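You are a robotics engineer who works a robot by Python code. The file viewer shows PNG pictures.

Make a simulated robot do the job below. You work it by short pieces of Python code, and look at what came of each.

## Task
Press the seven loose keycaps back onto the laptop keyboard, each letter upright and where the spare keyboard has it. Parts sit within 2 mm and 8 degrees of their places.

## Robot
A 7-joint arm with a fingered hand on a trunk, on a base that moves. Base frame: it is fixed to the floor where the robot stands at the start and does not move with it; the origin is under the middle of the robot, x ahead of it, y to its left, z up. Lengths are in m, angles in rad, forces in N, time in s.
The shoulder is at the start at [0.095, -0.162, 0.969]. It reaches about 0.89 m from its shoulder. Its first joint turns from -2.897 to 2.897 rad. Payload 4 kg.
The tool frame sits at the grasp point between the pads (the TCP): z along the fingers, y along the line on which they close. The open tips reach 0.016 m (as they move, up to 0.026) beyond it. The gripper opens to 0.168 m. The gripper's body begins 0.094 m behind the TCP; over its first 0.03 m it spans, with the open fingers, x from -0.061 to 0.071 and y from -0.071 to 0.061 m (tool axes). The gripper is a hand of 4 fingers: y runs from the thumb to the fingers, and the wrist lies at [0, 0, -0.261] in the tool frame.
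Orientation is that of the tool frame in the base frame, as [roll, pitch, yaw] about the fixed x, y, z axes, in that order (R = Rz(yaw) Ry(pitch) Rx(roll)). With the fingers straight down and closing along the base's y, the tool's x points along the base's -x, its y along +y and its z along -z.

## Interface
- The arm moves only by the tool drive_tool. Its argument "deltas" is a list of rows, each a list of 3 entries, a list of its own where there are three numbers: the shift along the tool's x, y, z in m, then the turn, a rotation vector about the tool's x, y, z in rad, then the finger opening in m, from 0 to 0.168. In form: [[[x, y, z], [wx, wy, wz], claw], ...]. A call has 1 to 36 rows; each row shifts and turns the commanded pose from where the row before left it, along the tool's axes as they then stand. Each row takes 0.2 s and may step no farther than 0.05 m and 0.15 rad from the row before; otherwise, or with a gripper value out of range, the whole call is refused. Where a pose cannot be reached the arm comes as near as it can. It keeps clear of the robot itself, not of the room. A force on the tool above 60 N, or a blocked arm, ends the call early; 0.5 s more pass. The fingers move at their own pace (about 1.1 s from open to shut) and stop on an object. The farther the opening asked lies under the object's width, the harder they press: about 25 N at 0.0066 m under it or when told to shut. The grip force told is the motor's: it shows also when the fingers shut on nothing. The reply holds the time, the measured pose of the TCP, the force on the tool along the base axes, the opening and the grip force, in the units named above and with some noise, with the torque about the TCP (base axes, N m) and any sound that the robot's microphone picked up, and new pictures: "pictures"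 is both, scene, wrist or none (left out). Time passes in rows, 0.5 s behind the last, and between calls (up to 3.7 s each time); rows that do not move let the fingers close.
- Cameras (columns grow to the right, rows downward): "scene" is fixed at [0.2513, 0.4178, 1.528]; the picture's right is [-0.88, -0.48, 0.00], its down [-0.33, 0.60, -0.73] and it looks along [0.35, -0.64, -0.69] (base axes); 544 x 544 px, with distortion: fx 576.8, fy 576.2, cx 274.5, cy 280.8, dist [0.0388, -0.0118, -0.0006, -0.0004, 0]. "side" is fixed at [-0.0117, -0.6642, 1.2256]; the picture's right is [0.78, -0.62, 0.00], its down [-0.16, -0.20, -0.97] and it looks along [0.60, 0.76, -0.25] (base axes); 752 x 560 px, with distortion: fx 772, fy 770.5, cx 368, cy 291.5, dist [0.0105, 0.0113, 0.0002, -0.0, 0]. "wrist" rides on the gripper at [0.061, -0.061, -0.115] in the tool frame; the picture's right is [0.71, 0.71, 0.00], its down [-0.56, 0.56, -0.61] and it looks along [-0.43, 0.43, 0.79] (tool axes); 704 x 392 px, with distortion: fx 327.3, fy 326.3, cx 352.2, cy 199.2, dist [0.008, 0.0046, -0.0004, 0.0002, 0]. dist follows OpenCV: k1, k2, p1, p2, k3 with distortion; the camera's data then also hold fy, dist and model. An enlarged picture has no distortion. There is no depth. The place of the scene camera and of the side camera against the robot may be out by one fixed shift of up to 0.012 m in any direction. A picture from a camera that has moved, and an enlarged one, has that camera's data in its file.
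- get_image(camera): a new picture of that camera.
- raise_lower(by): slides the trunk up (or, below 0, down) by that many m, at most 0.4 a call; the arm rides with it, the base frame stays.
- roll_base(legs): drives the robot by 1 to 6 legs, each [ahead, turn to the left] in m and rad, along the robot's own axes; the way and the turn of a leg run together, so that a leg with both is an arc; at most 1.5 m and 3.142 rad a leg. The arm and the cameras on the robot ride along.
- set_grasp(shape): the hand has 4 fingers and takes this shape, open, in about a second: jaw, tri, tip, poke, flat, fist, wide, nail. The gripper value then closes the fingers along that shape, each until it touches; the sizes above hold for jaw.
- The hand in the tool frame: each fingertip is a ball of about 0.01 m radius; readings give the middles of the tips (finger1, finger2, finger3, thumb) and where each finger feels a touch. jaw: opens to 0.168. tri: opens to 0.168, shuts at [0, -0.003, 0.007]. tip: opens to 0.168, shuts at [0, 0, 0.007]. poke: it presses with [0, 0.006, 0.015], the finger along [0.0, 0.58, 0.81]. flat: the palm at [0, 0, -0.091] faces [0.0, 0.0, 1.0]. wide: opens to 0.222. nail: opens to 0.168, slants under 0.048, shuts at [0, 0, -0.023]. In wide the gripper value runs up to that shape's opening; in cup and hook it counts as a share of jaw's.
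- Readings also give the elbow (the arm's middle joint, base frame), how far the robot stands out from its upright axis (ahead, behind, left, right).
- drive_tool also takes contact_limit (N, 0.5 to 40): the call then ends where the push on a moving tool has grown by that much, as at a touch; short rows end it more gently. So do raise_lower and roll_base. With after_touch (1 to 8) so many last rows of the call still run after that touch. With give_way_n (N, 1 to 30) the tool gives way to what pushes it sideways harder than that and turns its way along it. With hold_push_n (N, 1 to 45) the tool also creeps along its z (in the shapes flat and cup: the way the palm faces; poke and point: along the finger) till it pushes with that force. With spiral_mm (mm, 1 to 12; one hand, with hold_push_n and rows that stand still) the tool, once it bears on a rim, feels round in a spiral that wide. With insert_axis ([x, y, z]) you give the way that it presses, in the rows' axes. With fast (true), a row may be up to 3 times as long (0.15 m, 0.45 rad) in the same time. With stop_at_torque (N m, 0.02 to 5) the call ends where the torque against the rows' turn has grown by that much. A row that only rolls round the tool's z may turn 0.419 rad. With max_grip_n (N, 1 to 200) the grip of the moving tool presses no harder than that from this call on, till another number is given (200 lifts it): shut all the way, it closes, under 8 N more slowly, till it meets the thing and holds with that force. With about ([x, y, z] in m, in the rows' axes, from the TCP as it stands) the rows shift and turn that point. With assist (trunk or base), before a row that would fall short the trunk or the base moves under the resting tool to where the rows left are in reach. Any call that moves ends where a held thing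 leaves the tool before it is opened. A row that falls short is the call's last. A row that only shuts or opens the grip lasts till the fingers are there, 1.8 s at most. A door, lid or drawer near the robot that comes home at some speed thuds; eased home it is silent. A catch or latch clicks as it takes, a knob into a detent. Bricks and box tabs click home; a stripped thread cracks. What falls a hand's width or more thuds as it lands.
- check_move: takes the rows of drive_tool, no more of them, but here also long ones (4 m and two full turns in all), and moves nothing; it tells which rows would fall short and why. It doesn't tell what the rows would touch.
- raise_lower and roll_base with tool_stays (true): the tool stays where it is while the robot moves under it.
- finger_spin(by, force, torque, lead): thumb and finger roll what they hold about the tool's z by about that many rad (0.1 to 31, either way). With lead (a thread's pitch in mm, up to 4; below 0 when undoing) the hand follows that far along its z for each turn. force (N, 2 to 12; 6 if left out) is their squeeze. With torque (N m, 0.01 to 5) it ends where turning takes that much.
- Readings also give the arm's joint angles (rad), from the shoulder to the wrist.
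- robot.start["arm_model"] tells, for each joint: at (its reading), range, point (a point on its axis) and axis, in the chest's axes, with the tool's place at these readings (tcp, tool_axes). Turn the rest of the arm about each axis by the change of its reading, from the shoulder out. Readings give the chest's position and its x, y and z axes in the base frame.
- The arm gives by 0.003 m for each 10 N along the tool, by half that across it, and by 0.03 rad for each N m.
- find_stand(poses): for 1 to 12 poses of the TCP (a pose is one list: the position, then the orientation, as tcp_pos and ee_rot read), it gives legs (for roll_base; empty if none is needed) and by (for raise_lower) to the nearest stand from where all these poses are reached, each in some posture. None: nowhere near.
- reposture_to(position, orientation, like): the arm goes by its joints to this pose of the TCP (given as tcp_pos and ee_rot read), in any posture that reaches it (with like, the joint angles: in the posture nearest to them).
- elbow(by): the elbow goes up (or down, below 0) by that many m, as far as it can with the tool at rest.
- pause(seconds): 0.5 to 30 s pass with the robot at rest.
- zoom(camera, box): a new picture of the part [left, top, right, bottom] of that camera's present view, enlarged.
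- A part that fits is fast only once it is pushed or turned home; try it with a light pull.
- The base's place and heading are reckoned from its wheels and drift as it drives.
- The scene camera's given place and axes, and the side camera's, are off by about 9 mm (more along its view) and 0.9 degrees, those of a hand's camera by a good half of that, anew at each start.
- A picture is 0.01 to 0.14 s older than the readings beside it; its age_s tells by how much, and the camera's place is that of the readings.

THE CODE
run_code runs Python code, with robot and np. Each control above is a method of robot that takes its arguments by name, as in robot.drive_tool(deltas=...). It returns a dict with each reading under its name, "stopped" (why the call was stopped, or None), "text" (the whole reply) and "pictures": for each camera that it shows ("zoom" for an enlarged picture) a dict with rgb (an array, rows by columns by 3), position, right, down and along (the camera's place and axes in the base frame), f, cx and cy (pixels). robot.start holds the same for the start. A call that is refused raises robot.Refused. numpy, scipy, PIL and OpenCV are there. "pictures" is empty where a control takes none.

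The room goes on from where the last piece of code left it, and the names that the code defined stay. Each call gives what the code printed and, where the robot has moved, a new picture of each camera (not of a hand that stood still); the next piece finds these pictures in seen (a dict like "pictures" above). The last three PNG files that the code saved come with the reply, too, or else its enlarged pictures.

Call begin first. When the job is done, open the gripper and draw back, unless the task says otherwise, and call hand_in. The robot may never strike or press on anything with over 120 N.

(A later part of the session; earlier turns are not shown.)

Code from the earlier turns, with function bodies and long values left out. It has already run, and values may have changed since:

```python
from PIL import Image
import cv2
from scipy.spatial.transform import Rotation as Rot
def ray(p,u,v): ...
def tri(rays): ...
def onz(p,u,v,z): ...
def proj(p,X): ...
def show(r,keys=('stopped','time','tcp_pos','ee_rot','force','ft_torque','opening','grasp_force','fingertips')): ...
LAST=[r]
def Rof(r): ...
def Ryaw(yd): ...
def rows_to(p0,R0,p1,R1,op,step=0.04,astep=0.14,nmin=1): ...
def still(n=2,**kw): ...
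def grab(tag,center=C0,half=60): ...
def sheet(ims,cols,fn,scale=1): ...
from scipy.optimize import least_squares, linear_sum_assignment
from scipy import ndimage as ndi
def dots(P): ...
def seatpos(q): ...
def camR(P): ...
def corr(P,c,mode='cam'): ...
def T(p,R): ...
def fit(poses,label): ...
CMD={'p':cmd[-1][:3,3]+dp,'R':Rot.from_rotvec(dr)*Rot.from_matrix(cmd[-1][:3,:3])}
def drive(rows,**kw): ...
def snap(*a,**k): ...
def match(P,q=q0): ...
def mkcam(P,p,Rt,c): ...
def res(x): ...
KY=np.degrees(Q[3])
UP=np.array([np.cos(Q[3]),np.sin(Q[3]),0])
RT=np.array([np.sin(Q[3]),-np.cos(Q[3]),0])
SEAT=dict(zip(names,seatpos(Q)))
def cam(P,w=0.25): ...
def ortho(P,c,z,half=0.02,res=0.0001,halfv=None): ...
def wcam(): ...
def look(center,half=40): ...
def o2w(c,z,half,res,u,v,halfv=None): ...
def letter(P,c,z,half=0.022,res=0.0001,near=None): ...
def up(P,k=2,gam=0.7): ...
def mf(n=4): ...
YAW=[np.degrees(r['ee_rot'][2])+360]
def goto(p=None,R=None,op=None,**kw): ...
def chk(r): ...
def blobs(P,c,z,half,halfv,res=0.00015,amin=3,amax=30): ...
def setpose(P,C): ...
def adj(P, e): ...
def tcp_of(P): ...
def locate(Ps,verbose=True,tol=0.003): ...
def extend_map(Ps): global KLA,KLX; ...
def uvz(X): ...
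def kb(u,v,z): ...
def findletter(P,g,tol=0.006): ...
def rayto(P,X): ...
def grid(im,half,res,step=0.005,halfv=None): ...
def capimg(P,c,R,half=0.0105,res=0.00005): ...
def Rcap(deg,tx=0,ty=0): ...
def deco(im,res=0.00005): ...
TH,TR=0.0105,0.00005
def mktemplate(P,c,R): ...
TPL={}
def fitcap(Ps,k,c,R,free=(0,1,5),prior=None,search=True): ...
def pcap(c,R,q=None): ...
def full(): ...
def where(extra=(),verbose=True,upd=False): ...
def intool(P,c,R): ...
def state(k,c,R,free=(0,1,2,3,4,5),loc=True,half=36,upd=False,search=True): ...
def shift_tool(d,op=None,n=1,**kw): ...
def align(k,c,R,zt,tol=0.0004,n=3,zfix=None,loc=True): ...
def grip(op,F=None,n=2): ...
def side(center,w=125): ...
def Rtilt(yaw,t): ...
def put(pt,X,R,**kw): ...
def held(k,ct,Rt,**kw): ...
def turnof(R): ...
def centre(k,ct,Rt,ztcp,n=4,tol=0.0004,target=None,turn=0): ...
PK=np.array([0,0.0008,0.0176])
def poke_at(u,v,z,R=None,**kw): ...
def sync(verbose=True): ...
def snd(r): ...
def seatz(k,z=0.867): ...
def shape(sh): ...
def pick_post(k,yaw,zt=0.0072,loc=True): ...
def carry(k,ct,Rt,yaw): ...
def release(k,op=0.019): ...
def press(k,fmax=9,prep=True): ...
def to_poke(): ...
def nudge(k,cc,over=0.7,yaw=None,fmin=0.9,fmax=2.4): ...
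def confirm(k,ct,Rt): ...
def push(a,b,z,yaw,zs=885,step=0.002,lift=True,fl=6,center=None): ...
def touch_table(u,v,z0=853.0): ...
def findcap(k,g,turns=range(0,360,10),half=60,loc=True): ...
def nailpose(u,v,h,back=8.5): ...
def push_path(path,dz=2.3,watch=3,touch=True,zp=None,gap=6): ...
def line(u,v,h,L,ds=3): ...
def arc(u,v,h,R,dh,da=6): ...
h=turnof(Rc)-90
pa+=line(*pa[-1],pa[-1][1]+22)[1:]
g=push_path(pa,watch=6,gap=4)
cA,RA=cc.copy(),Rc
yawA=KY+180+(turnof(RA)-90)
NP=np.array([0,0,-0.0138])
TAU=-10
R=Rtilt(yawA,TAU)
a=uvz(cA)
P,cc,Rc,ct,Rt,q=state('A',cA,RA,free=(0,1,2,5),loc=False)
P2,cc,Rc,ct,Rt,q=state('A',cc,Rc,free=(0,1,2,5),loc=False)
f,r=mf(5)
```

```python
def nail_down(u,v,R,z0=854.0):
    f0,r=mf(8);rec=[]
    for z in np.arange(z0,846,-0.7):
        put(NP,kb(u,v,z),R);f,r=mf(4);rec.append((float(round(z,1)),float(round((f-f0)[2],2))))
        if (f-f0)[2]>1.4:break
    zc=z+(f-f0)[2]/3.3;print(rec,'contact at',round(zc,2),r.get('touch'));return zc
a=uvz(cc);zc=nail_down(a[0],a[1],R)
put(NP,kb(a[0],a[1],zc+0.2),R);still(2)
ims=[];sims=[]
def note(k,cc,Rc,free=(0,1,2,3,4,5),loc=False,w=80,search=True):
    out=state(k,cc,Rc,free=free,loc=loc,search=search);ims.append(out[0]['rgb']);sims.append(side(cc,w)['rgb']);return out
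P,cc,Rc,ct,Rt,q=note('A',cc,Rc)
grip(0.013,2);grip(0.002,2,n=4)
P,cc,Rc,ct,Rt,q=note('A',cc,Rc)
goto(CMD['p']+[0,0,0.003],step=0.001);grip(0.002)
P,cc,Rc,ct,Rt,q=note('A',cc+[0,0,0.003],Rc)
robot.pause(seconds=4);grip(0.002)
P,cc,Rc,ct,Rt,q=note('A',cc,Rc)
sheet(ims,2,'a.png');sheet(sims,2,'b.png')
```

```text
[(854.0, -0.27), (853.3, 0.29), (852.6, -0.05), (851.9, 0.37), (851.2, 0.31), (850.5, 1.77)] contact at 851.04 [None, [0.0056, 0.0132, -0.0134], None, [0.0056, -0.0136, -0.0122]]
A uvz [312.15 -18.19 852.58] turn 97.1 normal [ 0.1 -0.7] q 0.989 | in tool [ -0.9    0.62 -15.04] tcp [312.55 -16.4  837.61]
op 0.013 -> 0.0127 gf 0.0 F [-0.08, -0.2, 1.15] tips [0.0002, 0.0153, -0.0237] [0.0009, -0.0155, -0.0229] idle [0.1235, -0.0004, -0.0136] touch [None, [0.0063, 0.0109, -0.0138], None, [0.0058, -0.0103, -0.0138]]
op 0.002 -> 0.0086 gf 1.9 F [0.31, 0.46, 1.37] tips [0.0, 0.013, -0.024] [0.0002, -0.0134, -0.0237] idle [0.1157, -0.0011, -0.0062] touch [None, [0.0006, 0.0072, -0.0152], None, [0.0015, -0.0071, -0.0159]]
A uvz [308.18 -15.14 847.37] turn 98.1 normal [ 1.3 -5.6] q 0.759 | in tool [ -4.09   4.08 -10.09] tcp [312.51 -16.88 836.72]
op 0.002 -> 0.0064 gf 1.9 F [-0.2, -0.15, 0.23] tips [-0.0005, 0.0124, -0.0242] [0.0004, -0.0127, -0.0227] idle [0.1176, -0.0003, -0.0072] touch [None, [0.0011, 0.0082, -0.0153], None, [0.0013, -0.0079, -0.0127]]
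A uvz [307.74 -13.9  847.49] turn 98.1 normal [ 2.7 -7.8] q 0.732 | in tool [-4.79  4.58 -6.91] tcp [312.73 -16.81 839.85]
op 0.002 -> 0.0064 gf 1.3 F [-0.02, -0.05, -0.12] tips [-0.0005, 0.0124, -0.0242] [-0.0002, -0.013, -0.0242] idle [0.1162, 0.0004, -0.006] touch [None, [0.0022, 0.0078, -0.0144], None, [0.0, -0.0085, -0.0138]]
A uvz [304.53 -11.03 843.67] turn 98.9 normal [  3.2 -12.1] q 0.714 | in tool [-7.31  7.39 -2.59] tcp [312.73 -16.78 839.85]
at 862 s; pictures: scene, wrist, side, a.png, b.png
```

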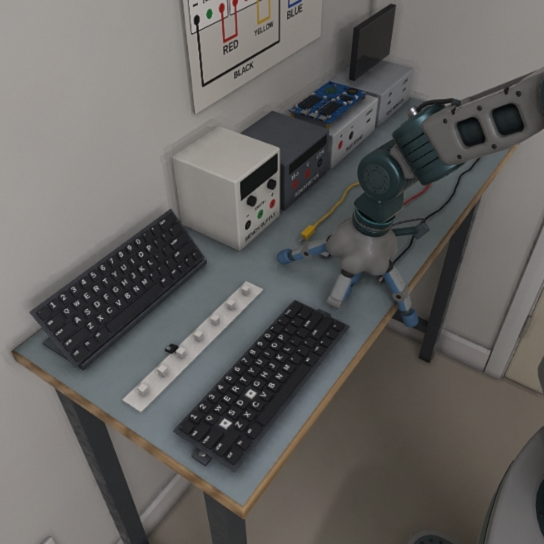

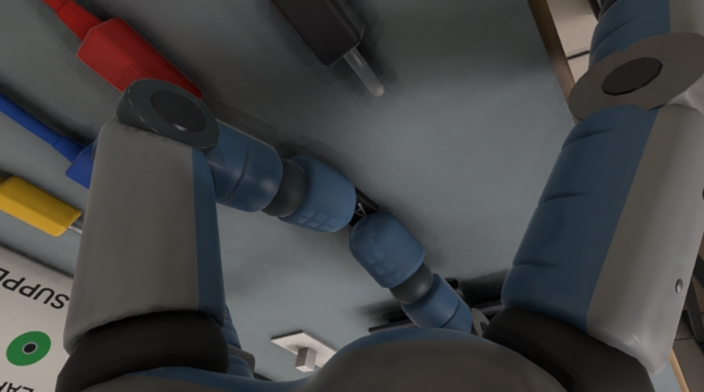

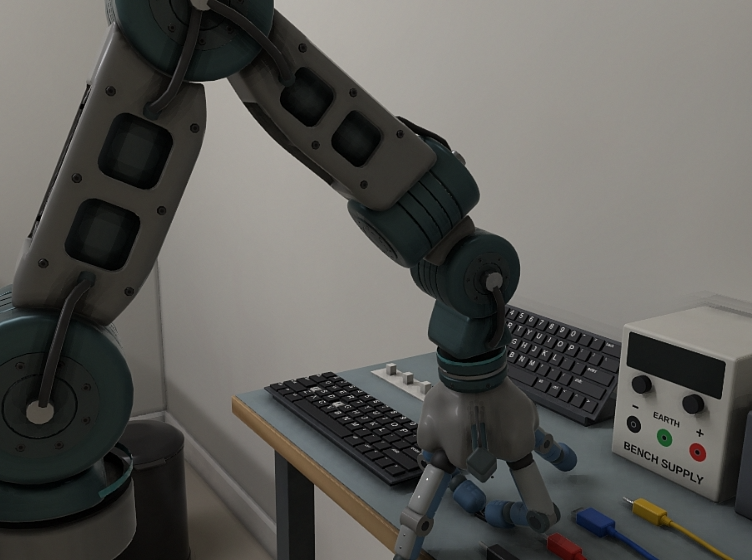

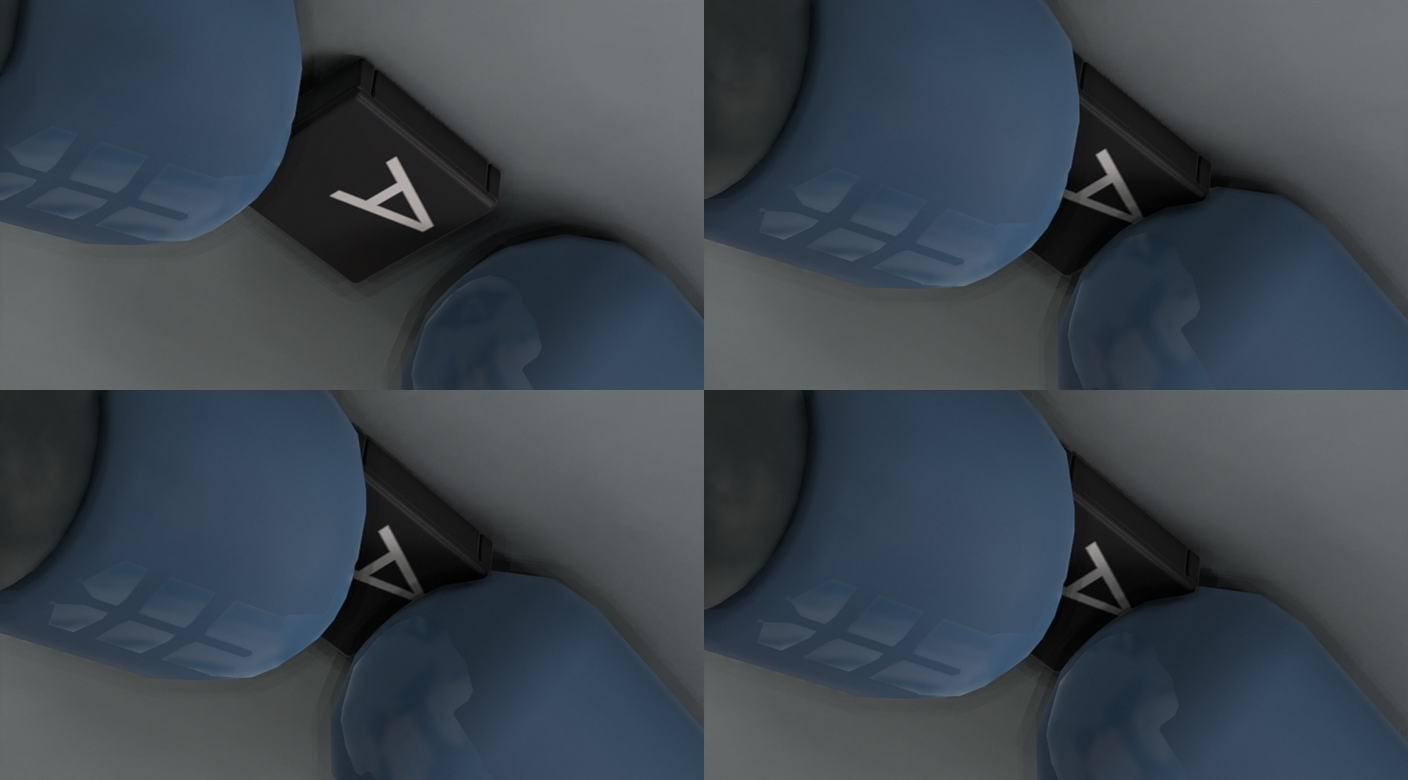

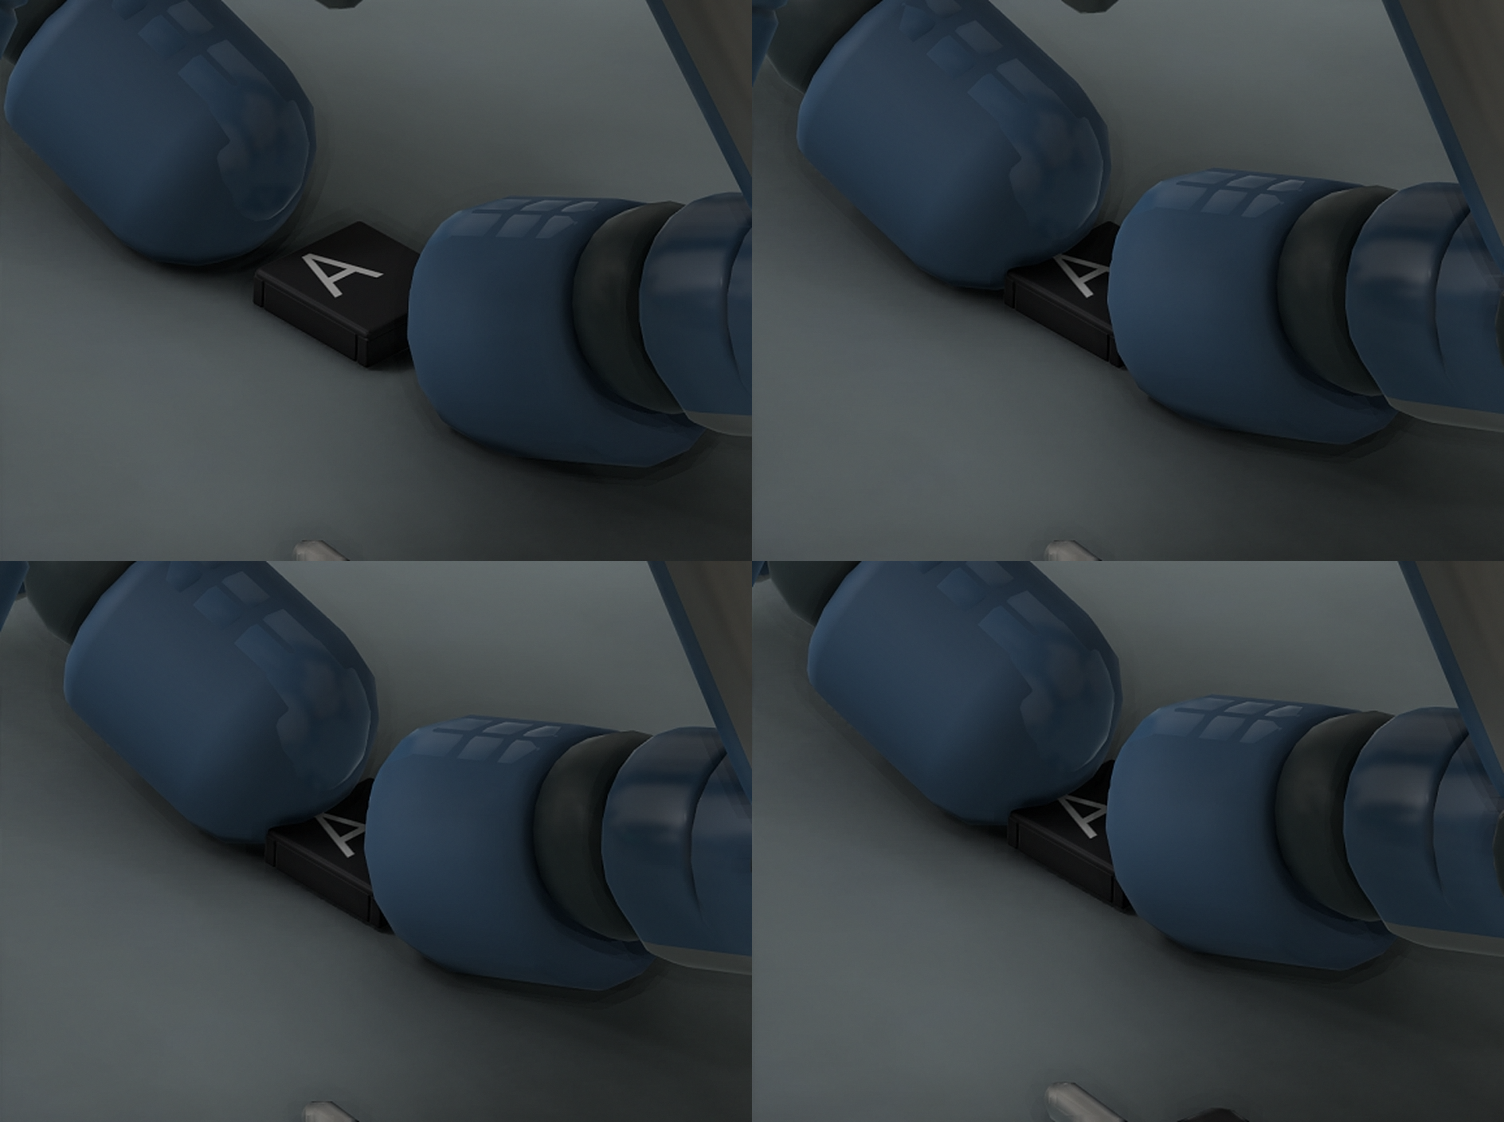

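```python
def fitcap(Ps,k,c,R,free=(0,1,5),prior=None,search=True):
    if isinstance(Ps,dict):Ps=[Ps]
    c=np.array(c,float)
    def fmask(P):
        im=cv2.GaussianBlur(P['rgb'].astype(np.float32),(0,0),1.2)
        m=(im[...,2]-im[...,0]>np.maximum(5,0.22*im[...,2]));return ndi.binary_dilation(ndi.binary_opening(m,iterations=2),iterations=5)
    FM=[fmask(P) for P in Ps]
    if search:
        best=None;P=dict(Ps[0]);g_=P['rgb'].copy();g_[FM[0]]=25;P['rgb']=g_
        t=cv2.resize(TPL[k][60:280,60:280].astype(np.float32),None,fx=1/3,fy=1/3,interpolation=cv2.INTER_AREA)[1:-1,1:-1]
        for a in range(-24,25,4):
            Ra=R*Rot.from_euler('z',a,degrees=True);g=capimg(P,c,Ra,0.0135,0.00015).astype(np.float32).min(2)
            m=cv2.matchTemplate(g,t,cv2.TM_CCOEFF_NORMED);_,v,_,l=cv2.minMaxLoc(m)
            if best is None or v>best[0]:best=(v,Ra,l)
        v,R,l=best;c=c+R.apply([(l[0]-41)*0.00015,-(l[1]-41)*0.00015,0])
    ys,xs=np.nonzero(ndi.binary_dilation(TPL[k]>0.5,iterations=11)[::2,::2]);ys*=2;xs*=2
    L=np.stack([(xs+.5)*TR-TH,TH-(ys+.5)*TR,0*xs],1);free=list(free);e=np.zeros(6)
    for sg in(0.0003,0.00015,0.0001):
        tv=cv2.GaussianBlur(TPL[k],(0,0),sg/TR)[ys,xs];G=[];K=[]
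        X=c+e[:3]+(R*Rot.from_rotvec(e[3:])).apply(L)
        for P,fm in zip(Ps,FM):
            g=P['rgb'].astype(np.float32).min(2);s_=max(0.4,sg*P['f']/np.linalg.norm(P['position']-c)*0.85);w=(~fm).astype(np.float32)
            G.append(cv2.GaussianBlur(g*w,(0,0),s_)/np.maximum(cv2.GaussianBlur(w,(0,0),s_),1e-3))
            uv=proj(P,X);K.append(ndi.map_coordinates(ndi.binary_dilation(fm,iterations=2).astype(float),[uv[:,1],uv[:,0]],order=0,mode='nearest')<0.5)
        if min(k_.sum() for k_ in K)<200: return c,R,0.0
        def res(x):
            e[free]=x;X=c+e[:3]+(R*Rot.from_rotvec(e[3:])).apply(L);out=[]
            for P,g,k_ in zip(Ps,G,K):
                uv=proj(P,X[k_]);val=ndi.map_coordinates(g,[uv[:,1],uv[:,0]],order=1,mode='nearest');t=tv[k_];l=L[k_]*200
                A=np.stack([np.ones_like(t),t,t*l[:,0],t*l[:,1],t*l[:,0]**2,t*l[:,1]**2,t*l[:,0]*l[:,1]],1)
                out.append((val-A@np.linalg.lstsq(A,val,rcond=None)[0])/(val.std()+1e-6))
            return np.concatenate(out)
        so=least_squares(res,e[free].copy(),x_scale=np.array([1e-4]*3+[0.02]*3)[free]);e[free]=so.x
    return c+e[:3],R*Rot.from_rotvec(e[3:]),1-0.5*np.mean(so.fun**2)
g=kb(312.9,-18.6,855.5)
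P,cc,Rc,ct,Rt,q=state('A',g,RA,free=(0,1,2,5),loc=False)
P,cc,Rc,ct,Rt,q=state('A',g,RA,free=(0,1,2,3,4,5),loc=False)
s0=side(cA,80)['rgb']
goto(CMD['p']+[0,0,0.004],step=0.001);grip(0.002)
P,cc,Rc,ct,Rt,q=state('A',g+[0,0,0.004],RA,free=(0,1,2,3,4,5),loc=False)
s1=side(cA,80)['rgb'];sheet([s0,s1],2,'b.png');Image.fromarray(up(P)).save('a.png')
```

```text
A uvz [314.01 -19.82 855.27] turn 98.2 normal [0. 0.] q 0.98 | in tool [  0.45  -0.88 -15.74] tcp [312.73 -16.78 839.85]
A uvz [312.07 -18.05 852.83] turn 98.8 normal [ 2.1 -0.3] q 0.983 | in tool [ -1.1    0.81 -12.99] tcp [312.73 -16.78 839.85]
op 0.002 -> 0.0064 gf 2.1 F [0.08, 0.14, -0.08] tips [-0.0005, 0.0124, -0.0242] [-0.0002, -0.013, -0.0242] idle [0.1162, 0.0004, -0.006] touch [None, [0.0022, 0.0085, -0.0154], None, [0.0, -0.008, -0.0135]]
A uvz [312.35 -18.27 857.12] turn 98.7 normal [1.9 0.2] q 0.983 | in tool [ -0.8    0.49 -13.48] tcp [312.64 -16.67 843.7 ]
at 865 s; pictures: scene, wrist, side, b.png, a.png
```

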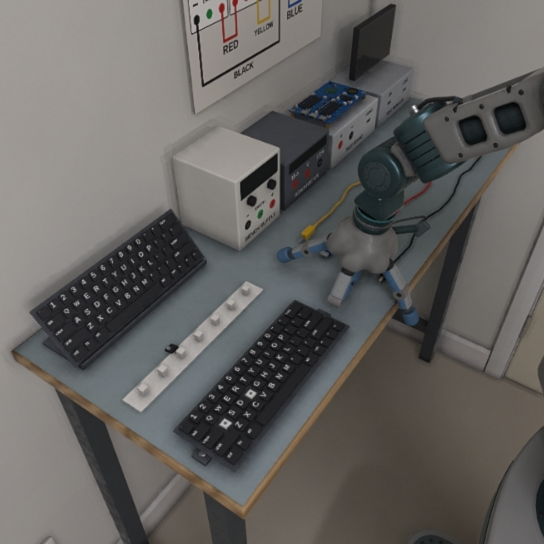

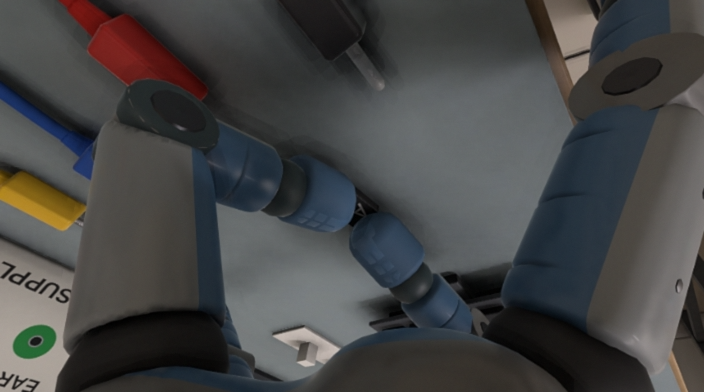

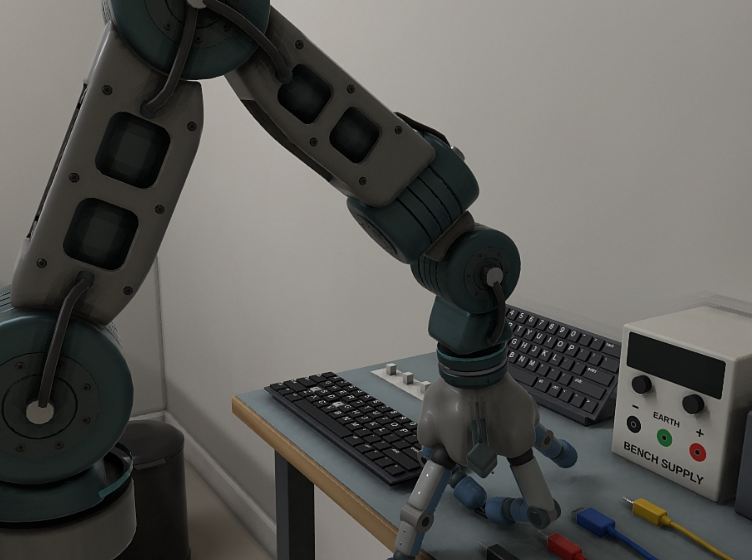

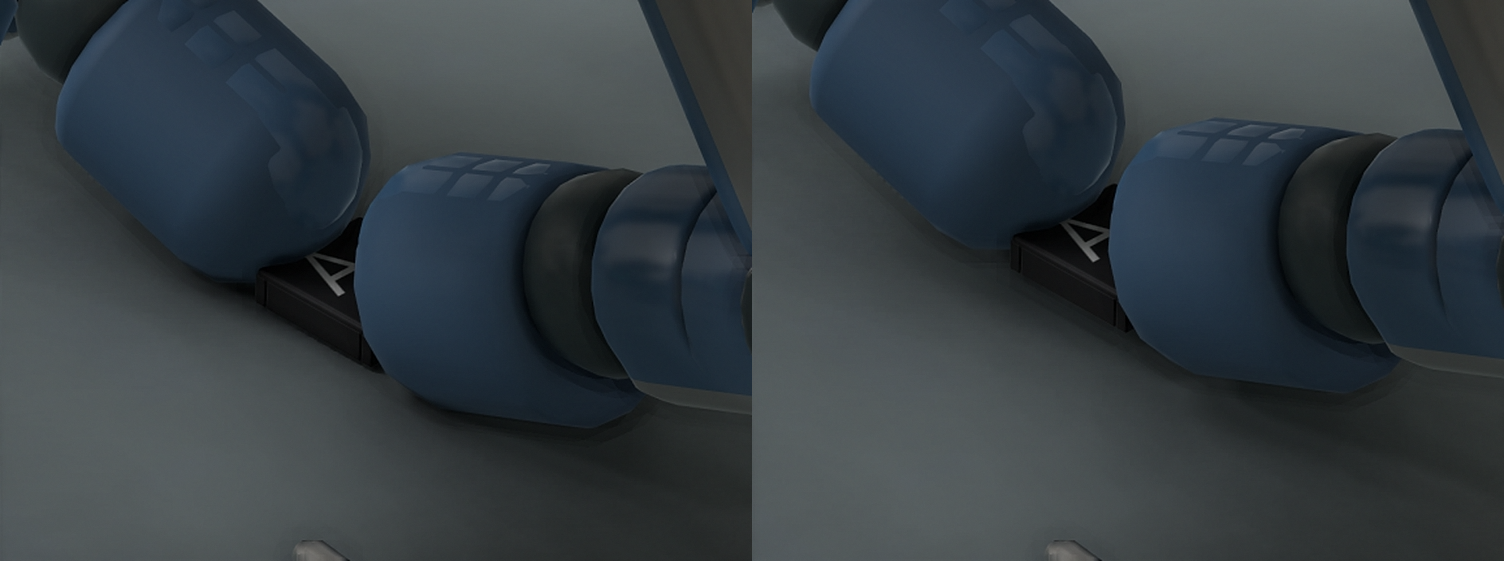

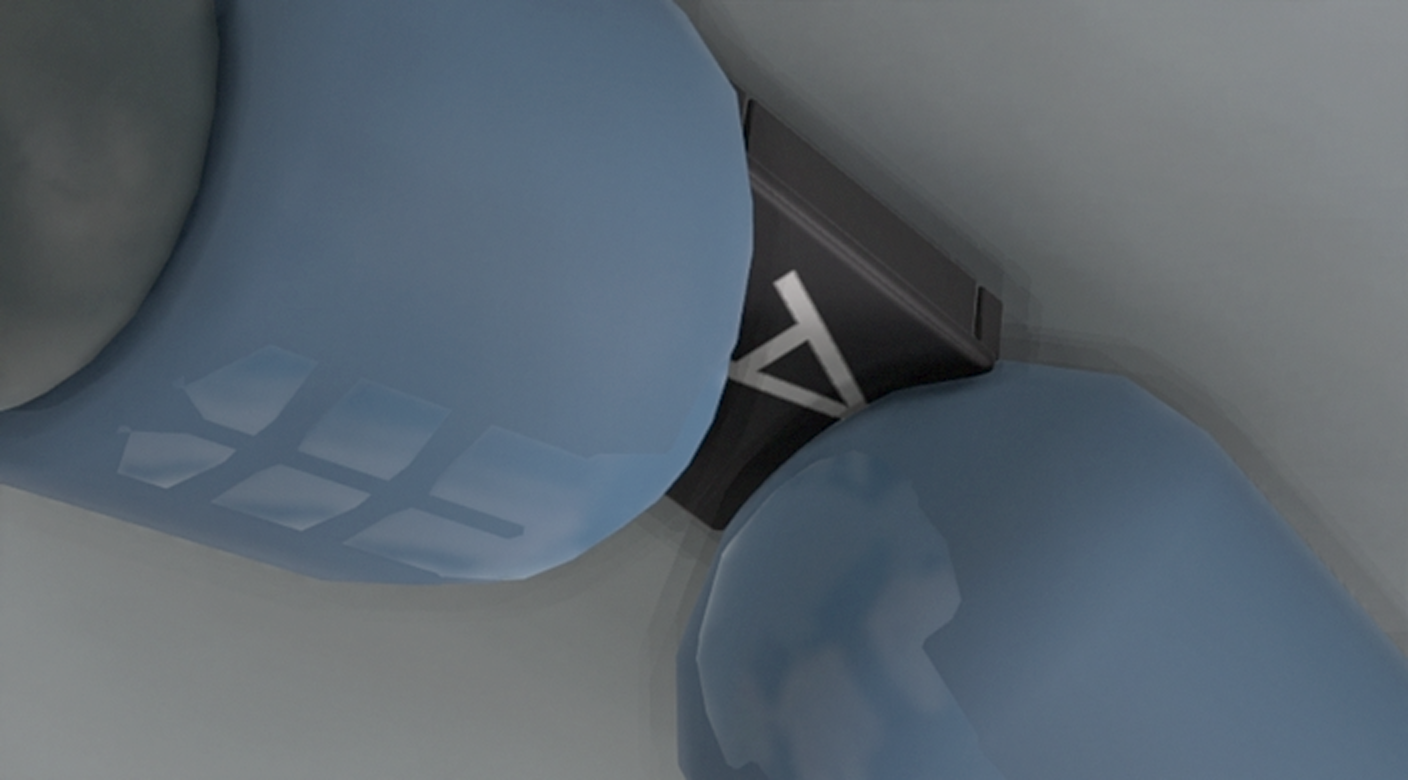

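```python
ctA=np.array([-0.0004,0,-0.0142]);RtA=CMD['R'].inv()*Rcap(98)
def check_held(k,ct,Rt,loc=False):
    r=still(2);P=None
    c=CMD['p']+CMD['R'].apply(ct)
    P,cc,Rc,ct2,Rt2,q=state(k,c,CMD['R']*Rt,free=(0,1,5),loc=loc,upd=loc,search=False)
    print('   open',r['opening'],r['grasp_force'],r['mean force'],r.get('touch'));assert q>0.9 and np.linalg.norm(ct2-ct)<0.003
    return P,cc,Rc
def nmove(u,v,z,yaw=None,tau=None,step=0.005,astep=0.06):
    y=YAW[0] if yaw is None else yaw;R=Rtilt(y,TAU if tau is None else tau)
    n=max(1,int(np.ceil(abs(y-YAW[0])/25)));p0=CMD['p']+CMD['R'].apply(NP);y0=YAW[0];p1=kb(u,v,z)
    for i in range(1,n+1):
        Ri=Rtilt(y0+(y-y0)*i/n,TAU if tau is None else tau);r=put(NP,p0+(p1-p0)*i/n,Ri,step=step,astep=astep)
        assert not r['stopped'],r['stopped']
    YAW[0]=y;return r
print(YAW)
nmove(312.9,-18.6,876,step=0.003);check_held('A',ctA,RtA)
nmove(280,-30,876,yaw=KY+180);check_held('A',ctA,RtA)
nmove(120,-35,876);check_held('A',ctA,RtA)
nmove(-40,-45,876);P,cc,Rc=check_held('A',ctA,RtA)
Image.fromarray(P['rgb']).save('a.png');print(LAST[0]['joint angles'])
```

```text
[np.float64(181.0066907887849)]
A uvz [312.68 -18.33 876.46] turn 98.1 normal [-0.  0.] q 0.979 | in tool [ -0.41   0.03 -14.2 ] tcp [312.45 -16.28 862.41]
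   open 0.0064 2.2 [-0.06, 0.44, -0.03] [None, [0.0013, 0.0086, -0.0155], None, [0.0012, -0.0082, -0.0139]]
A uvz [280.19 -29.56 876.46] turn 90.9 normal [ 0. -0.] q 0.98 | in tool [ -0.43   0.06 -14.15] tcp [280.25 -27.53 862.46]
   open 0.0064 2.0 [-0.02, -0.22, -0.34] [None, [0.0023, 0.0071, -0.0147], None, [0.0015, -0.008, -0.0139]]
A uvz [120.98 -34.41 876.46] turn 90.9 normal [ 0. -0.] q 0.983 | in tool [ -0.12  -0.27 -14.68] tcp [120.72 -31.98 861.98]
   open 0.0064 2.0 [0.37, 0.24, -0.25] [None, [0.0024, 0.0078, -0.0156], None, [0.0006, -0.0076, -0.014]]
A uvz [-39.48 -44.59 876.46] turn 97.9 normal [ 0. -0.] q 0.757 | in tool [  0.24   0.45 -14.21] tcp [-39.03 -41.89 862.51]
   open 0.0064 2.0 [0.02, -0.03, -0.25] [None, [0.0024, 0.0081, -0.0145], None, [0.001, -0.0081, -0.0135]]
Traceback (most recent call last):
  File "code65", line 20, in <module>
    nmove(-40,-45,876);P,cc,Rc=check_held('A',ctA,RtA)
                               ~~~~~~~~~~^^^^^^^^^^^^^
  File "code65", line 7, in check_held
    print('   open',r['opening'],r['grasp_force'],r['mean force'],r.get('touch'));assert q>0.9 and np.linalg.norm(ct2-ct)<0.003
                                                                                         ^^^^^^^^^^^^^^^^^^^^^^^^^^^^^^^^^^^^^^
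AssertionError
at 884 s; pictures: scene, wrist, side, 1595_zoom.png, 1598_zoom.png, 1601_zoom.png
```

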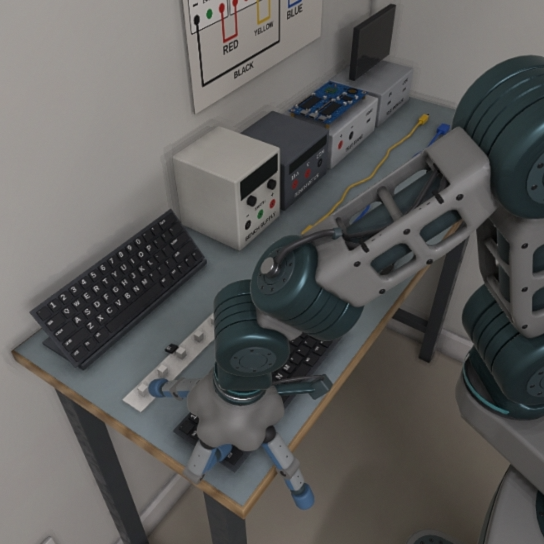

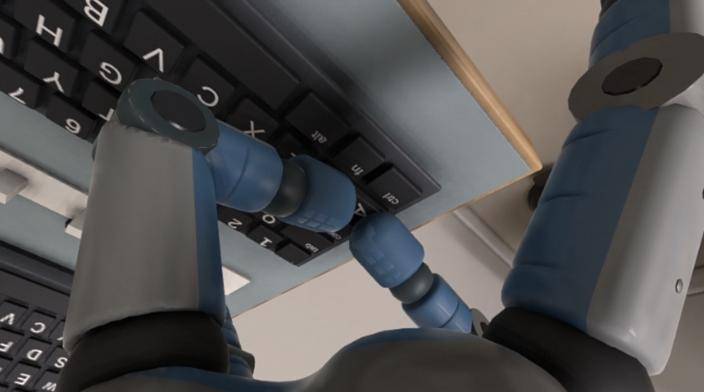

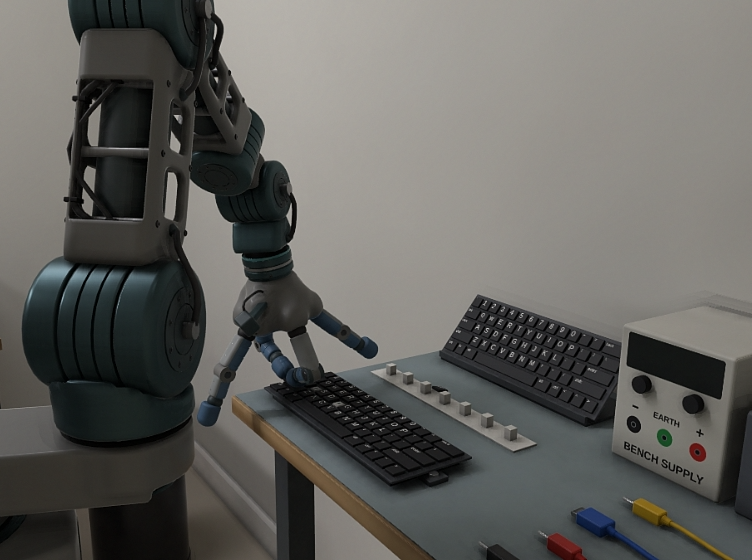

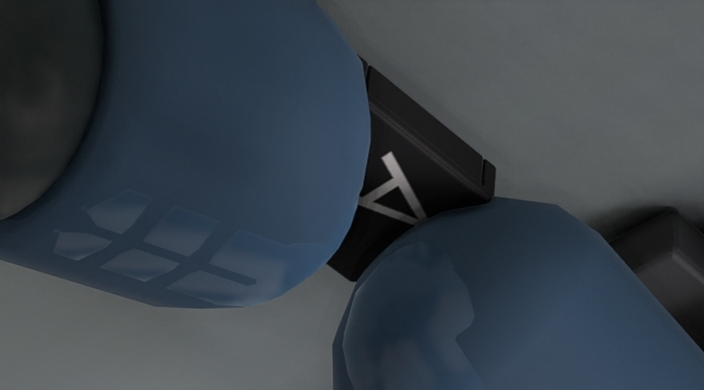

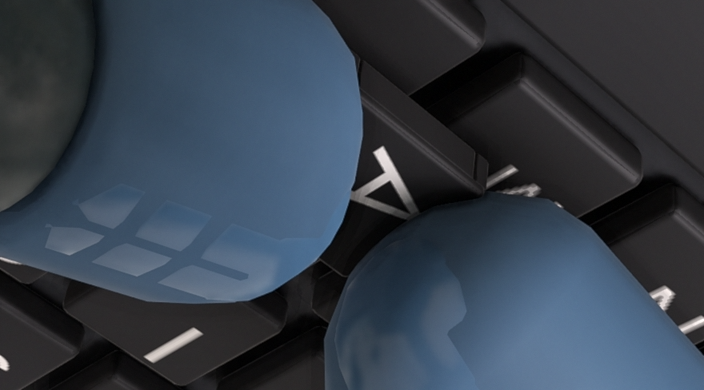

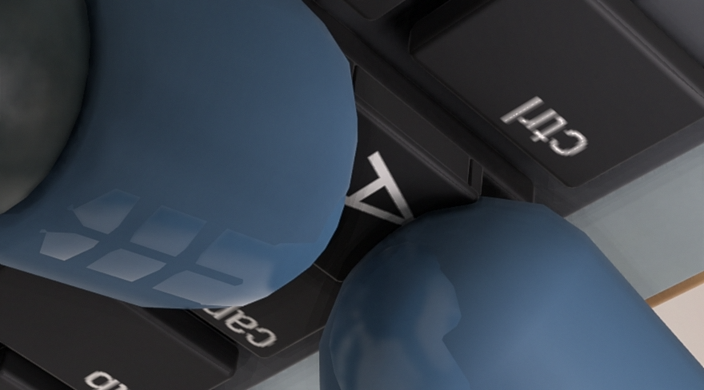

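```python
def check_held(k,ct,Rt,loc=True,free=(0,1,5)):
    r=still(2);c=CMD['p']+CMD['R'].apply(ct)
    if loc:(P,),t=where([(c,36)],verbose=True,upd=True)
    else:P=look(c,36)
    p,R=tcp_of(P);cc,Rc,q=fitcap(P,k,p+R.apply(ct),R*Rt,free=free,search=False);ct2,Rt2=intool(P,cc,Rc)
    print(k,pcap(cc,Rc,q),'| in tool',(ct2*1e3).round(2),'nail',uvz(p+R.apply(NP)).round(2),'open',r['opening'],r['grasp_force'],r['mean force'],r.get('touch'))
    return P,cc,Rc,q
P,cc,Rc,q=check_held('A',ctA,RtA);assert q>0.9
nmove(-40,-45,876,yaw=KY+89.1);P,cc,Rc,q=check_held('A',ctA,RtA);assert q>0.9
nmove(-14.3,-19,876);nmove(-14.3,-19,872,step=0.002);P,cc,Rc,q=check_held('A',ctA,RtA)
print(LAST[0]['fingertips'],LAST[0]['joint angles'])
Image.fromarray(P['rgb']).save('a.png');Image.fromarray(up(side(SEAT['A']+RT*0.04,160))).save('b.png')
```

```text
locate: only 1
A uvz [-39.02 -43.98 876.56] turn 90.9 normal [0. 0.] q 0.982 | in tool [ -0.39   0.01 -14.2 ] nail [-39.01 -44.29 876.1 ] open 0.0064 2.4 [0.05, 0.29, -0.12] [None, [0.0022, 0.0082, -0.0157], None, [0.0013, -0.0081, -0.0142]]
locate n 6 med 0.47 true-cmd [ 2.12 -2.74  0.43] [ 0.9 -0.1  1.6] sig [0.2  0.21 0.22]
A uvz [-37.17 -42.58 876.9 ] turn 0.2 normal [ 0.1 -0. ] q 0.982 | in tool [ -0.4    0.02 -14.2 ] nail [-37.5  -42.59 876.44] open 0.0064 1.9 [0.01, -0.34, -0.18] [None, [0.0022, 0.0074, -0.0148], None, [0.0015, -0.0086, -0.014]]
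locate n 22 med 0.51 true-cmd [ 0.42 -0.64  0.02] [ 0.6 -0.6  1. ] sig [0.04 0.06 0.08]
A uvz [-13.37 -18.5  872.48] turn 0.1 normal [ 0. -0.] q 0.982 | in tool [ -0.4    0.02 -14.2 ] nail [-13.7  -18.52 872.02] open 0.0064 2.7 [-0.02, -0.01, -0.31] [None, [0.0011, 0.0078, -0.0142], None, [0.0016, -0.0082, -0.0129]]
[[0.1162, 0.0004, -0.006], [-0.0005, 0.0124, -0.0242], [-0.1194, 0.0003, -0.0078], [-0.0002, -0.013, -0.0242]] [0.363, -0.949, 0.339, 1.983, 0.222, 0.923, 0.543]
at 895 s; pictures: scene, wrist, side, a.png, b.png
```

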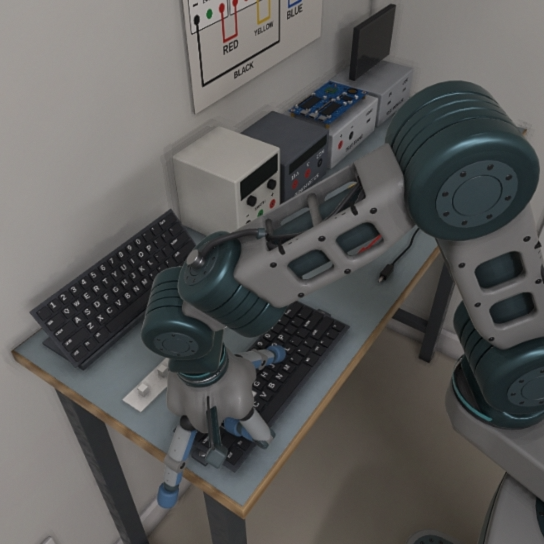

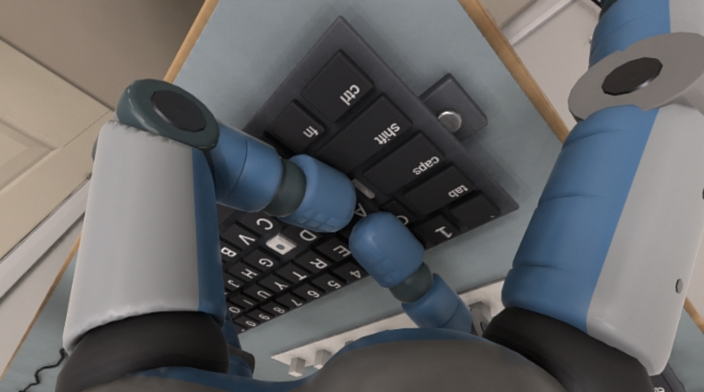

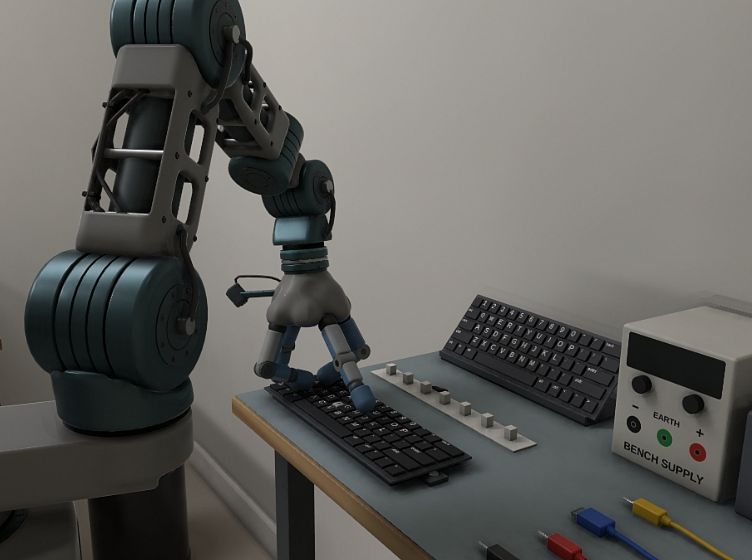

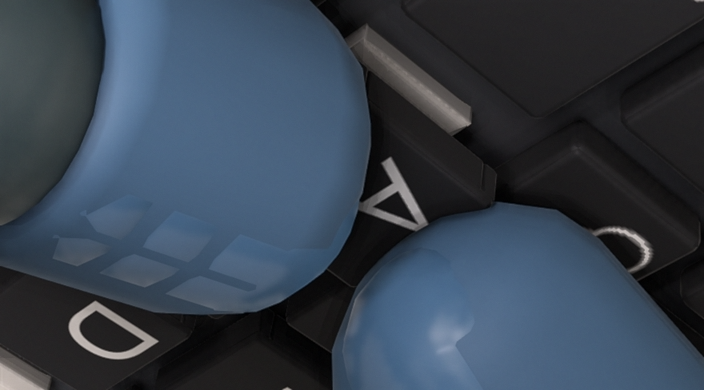

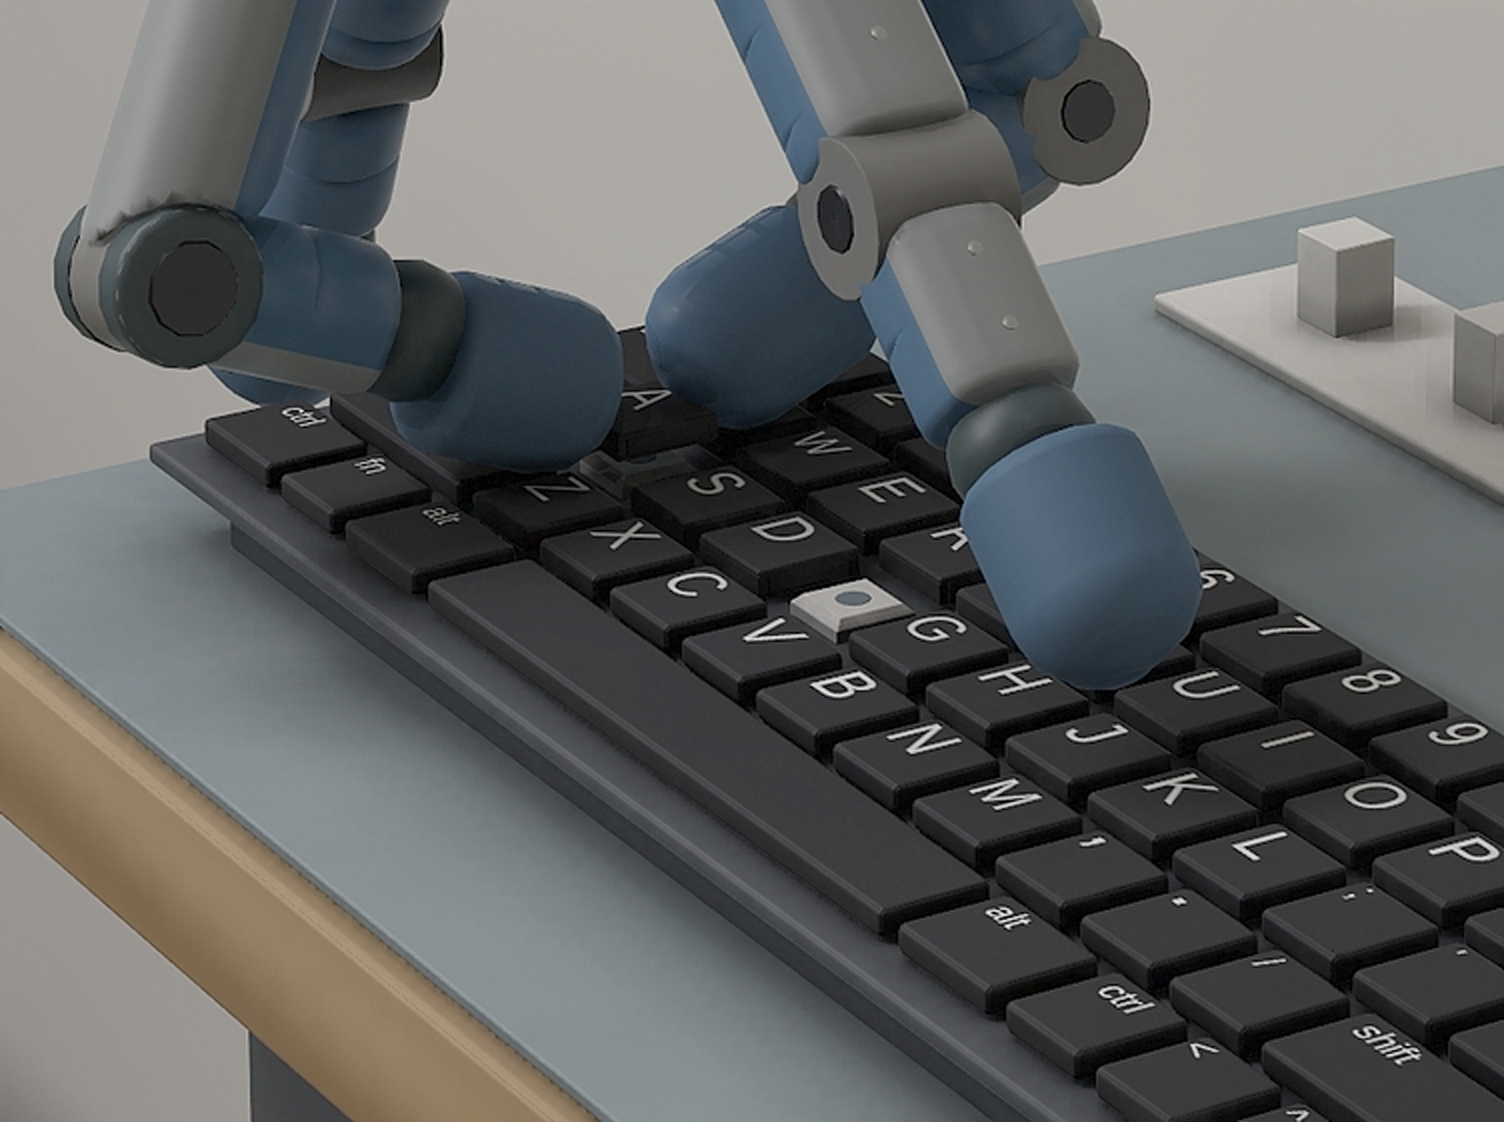

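```python
def ncentre(k,ct,Rt,zn,n=3,tol=0.0005):
    for i in range(n):
        P,cc,Rc,q=check_held(k,ct,Rt);assert q>0.9
        d=np.r_[SEAT[k][:2]-cc[:2],zn*1e-3-(CMD['p']+CMD['R'].apply(NP))[2]];print('  error',np.array([d@RT,d@UP,d[2]]).round(5)*1e3)
        if np.abs(d).max()<tol or i==n-1:break
        goto(CMD['p']+d,step=0.0015)
    return P,cc,Rc
ncentre('A',ctA,RtA,870.2,n=2);P,cc,Rc=ncentre('A',ctA,RtA,868.6,n=3)
r=drive([[[0,0,0],[0,0,0],0.014]]*3);r=still(3);print(r['opening'],r['mean force'],r.get('touch'),snd(r))
goto(CMD['p']+[0,0,0.006],step=0.002);grip(0.026)
P,cc,Rc,ct,Rt,q=state('A',seatz('A'),Rcap(0),free=(0,1,3,4,5),upd=True);print(uvz(SEAT['A']))
Image.fromarray(P['rgb']).save('a.png');Image.fromarray(up(side(SEAT['A'],80))).save('b.png')
```

```text
locate n 23 med 0.45 true-cmd [0.01 0.04 0.08] [ 0.9 -0.8  1.1] sig [0.05 0.07 0.08]
A uvz [-13.41 -18.5  872.57] turn 0.1 normal [ 0.1 -0. ] q 0.982 | in tool [ -0.4    0.02 -14.2 ] nail [-13.73 -18.51 872.1 ] open 0.0064 1.7 [0.0, -0.02, -0.23] [None, [0.002, 0.0076, -0.0151], None, [0.0009, -0.0089, -0.0137]]
  error [-0.86 -0.52 -1.9 ]
locate n 22 med 0.67 true-cmd [-0.08  0.11 -0.16] [ 1.3 -0.6  1.3] sig [0.06 0.08 0.1 ]
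A uvz [-14.37 -19.11 870.51] turn 0.1 normal [ 0.1 -0. ] q 0.981 | in tool [ -0.4    0.02 -14.2 ] nail [-14.69 -19.12 870.05] open 0.0064 1.8 [-0.12, -0.09, 0.01] [None, [0.0021, 0.007, -0.0151], None, [0.001, -0.0077, -0.0139]]
  error [0.1  0.09 0.16]
locate n 22 med 0.68 true-cmd [ 0.04 -0.02  0.02] [ 1.1 -0.4  1.1] sig [0.06 0.08 0.1 ]
A uvz [-14.35 -19.07 870.53] turn 0.1 normal [ 0.1 -0. ] q 0.982 | in tool [ -0.4    0.02 -14.2 ] nail [-14.67 -19.08 870.07] open 0.0064 2.7 [0.47, -0.08, 0.09] [None, [0.0017, 0.0078, -0.0145], None, [0.0006, -0.0084, -0.0137]]
  error [ 0.08  0.05 -1.46]
locate n 23 med 0.71 true-cmd [-0.02  0.14  0.35] [ 1.3 -0.5  1.1] sig [0.06 0.08 0.1 ]
A uvz [-14.4  -19.05 869.41] turn 0.2 normal [ 0.1 -0. ] q 0.982 | in tool [ -0.4    0.02 -14.2 ] nail [-14.73 -19.07 868.95] open 0.0064 2.2 [-0.03, 0.27, 0.3] [None, [0.0019, 0.0082, -0.0149], None, [0.0009, -0.0081, -0.014]]
  error [ 0.14  0.04 -0.35]
0.0139 [0.18, 0.12, 0.1] None []
op 0.026 -> 0.0256 gf 0.0 F [-0.12, 0.04, -0.03] tips [-0.0006, 0.0221, -0.024] [0.0004, -0.0224, -0.0228] idle [0.1246, -0.0007, -0.0126] touch None
A uvz [-14.21 -19.12 867.  ] turn 1.0 normal [0.1 0. ] q 0.995 | in tool [ 0.87 -0.05 -6.16] tcp [-12.29 -19.09 861.09]
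[-14.2672 -19.0192 865.4301]
at 903 s; pictures: scene, wrist, side, a.png, b.png
```

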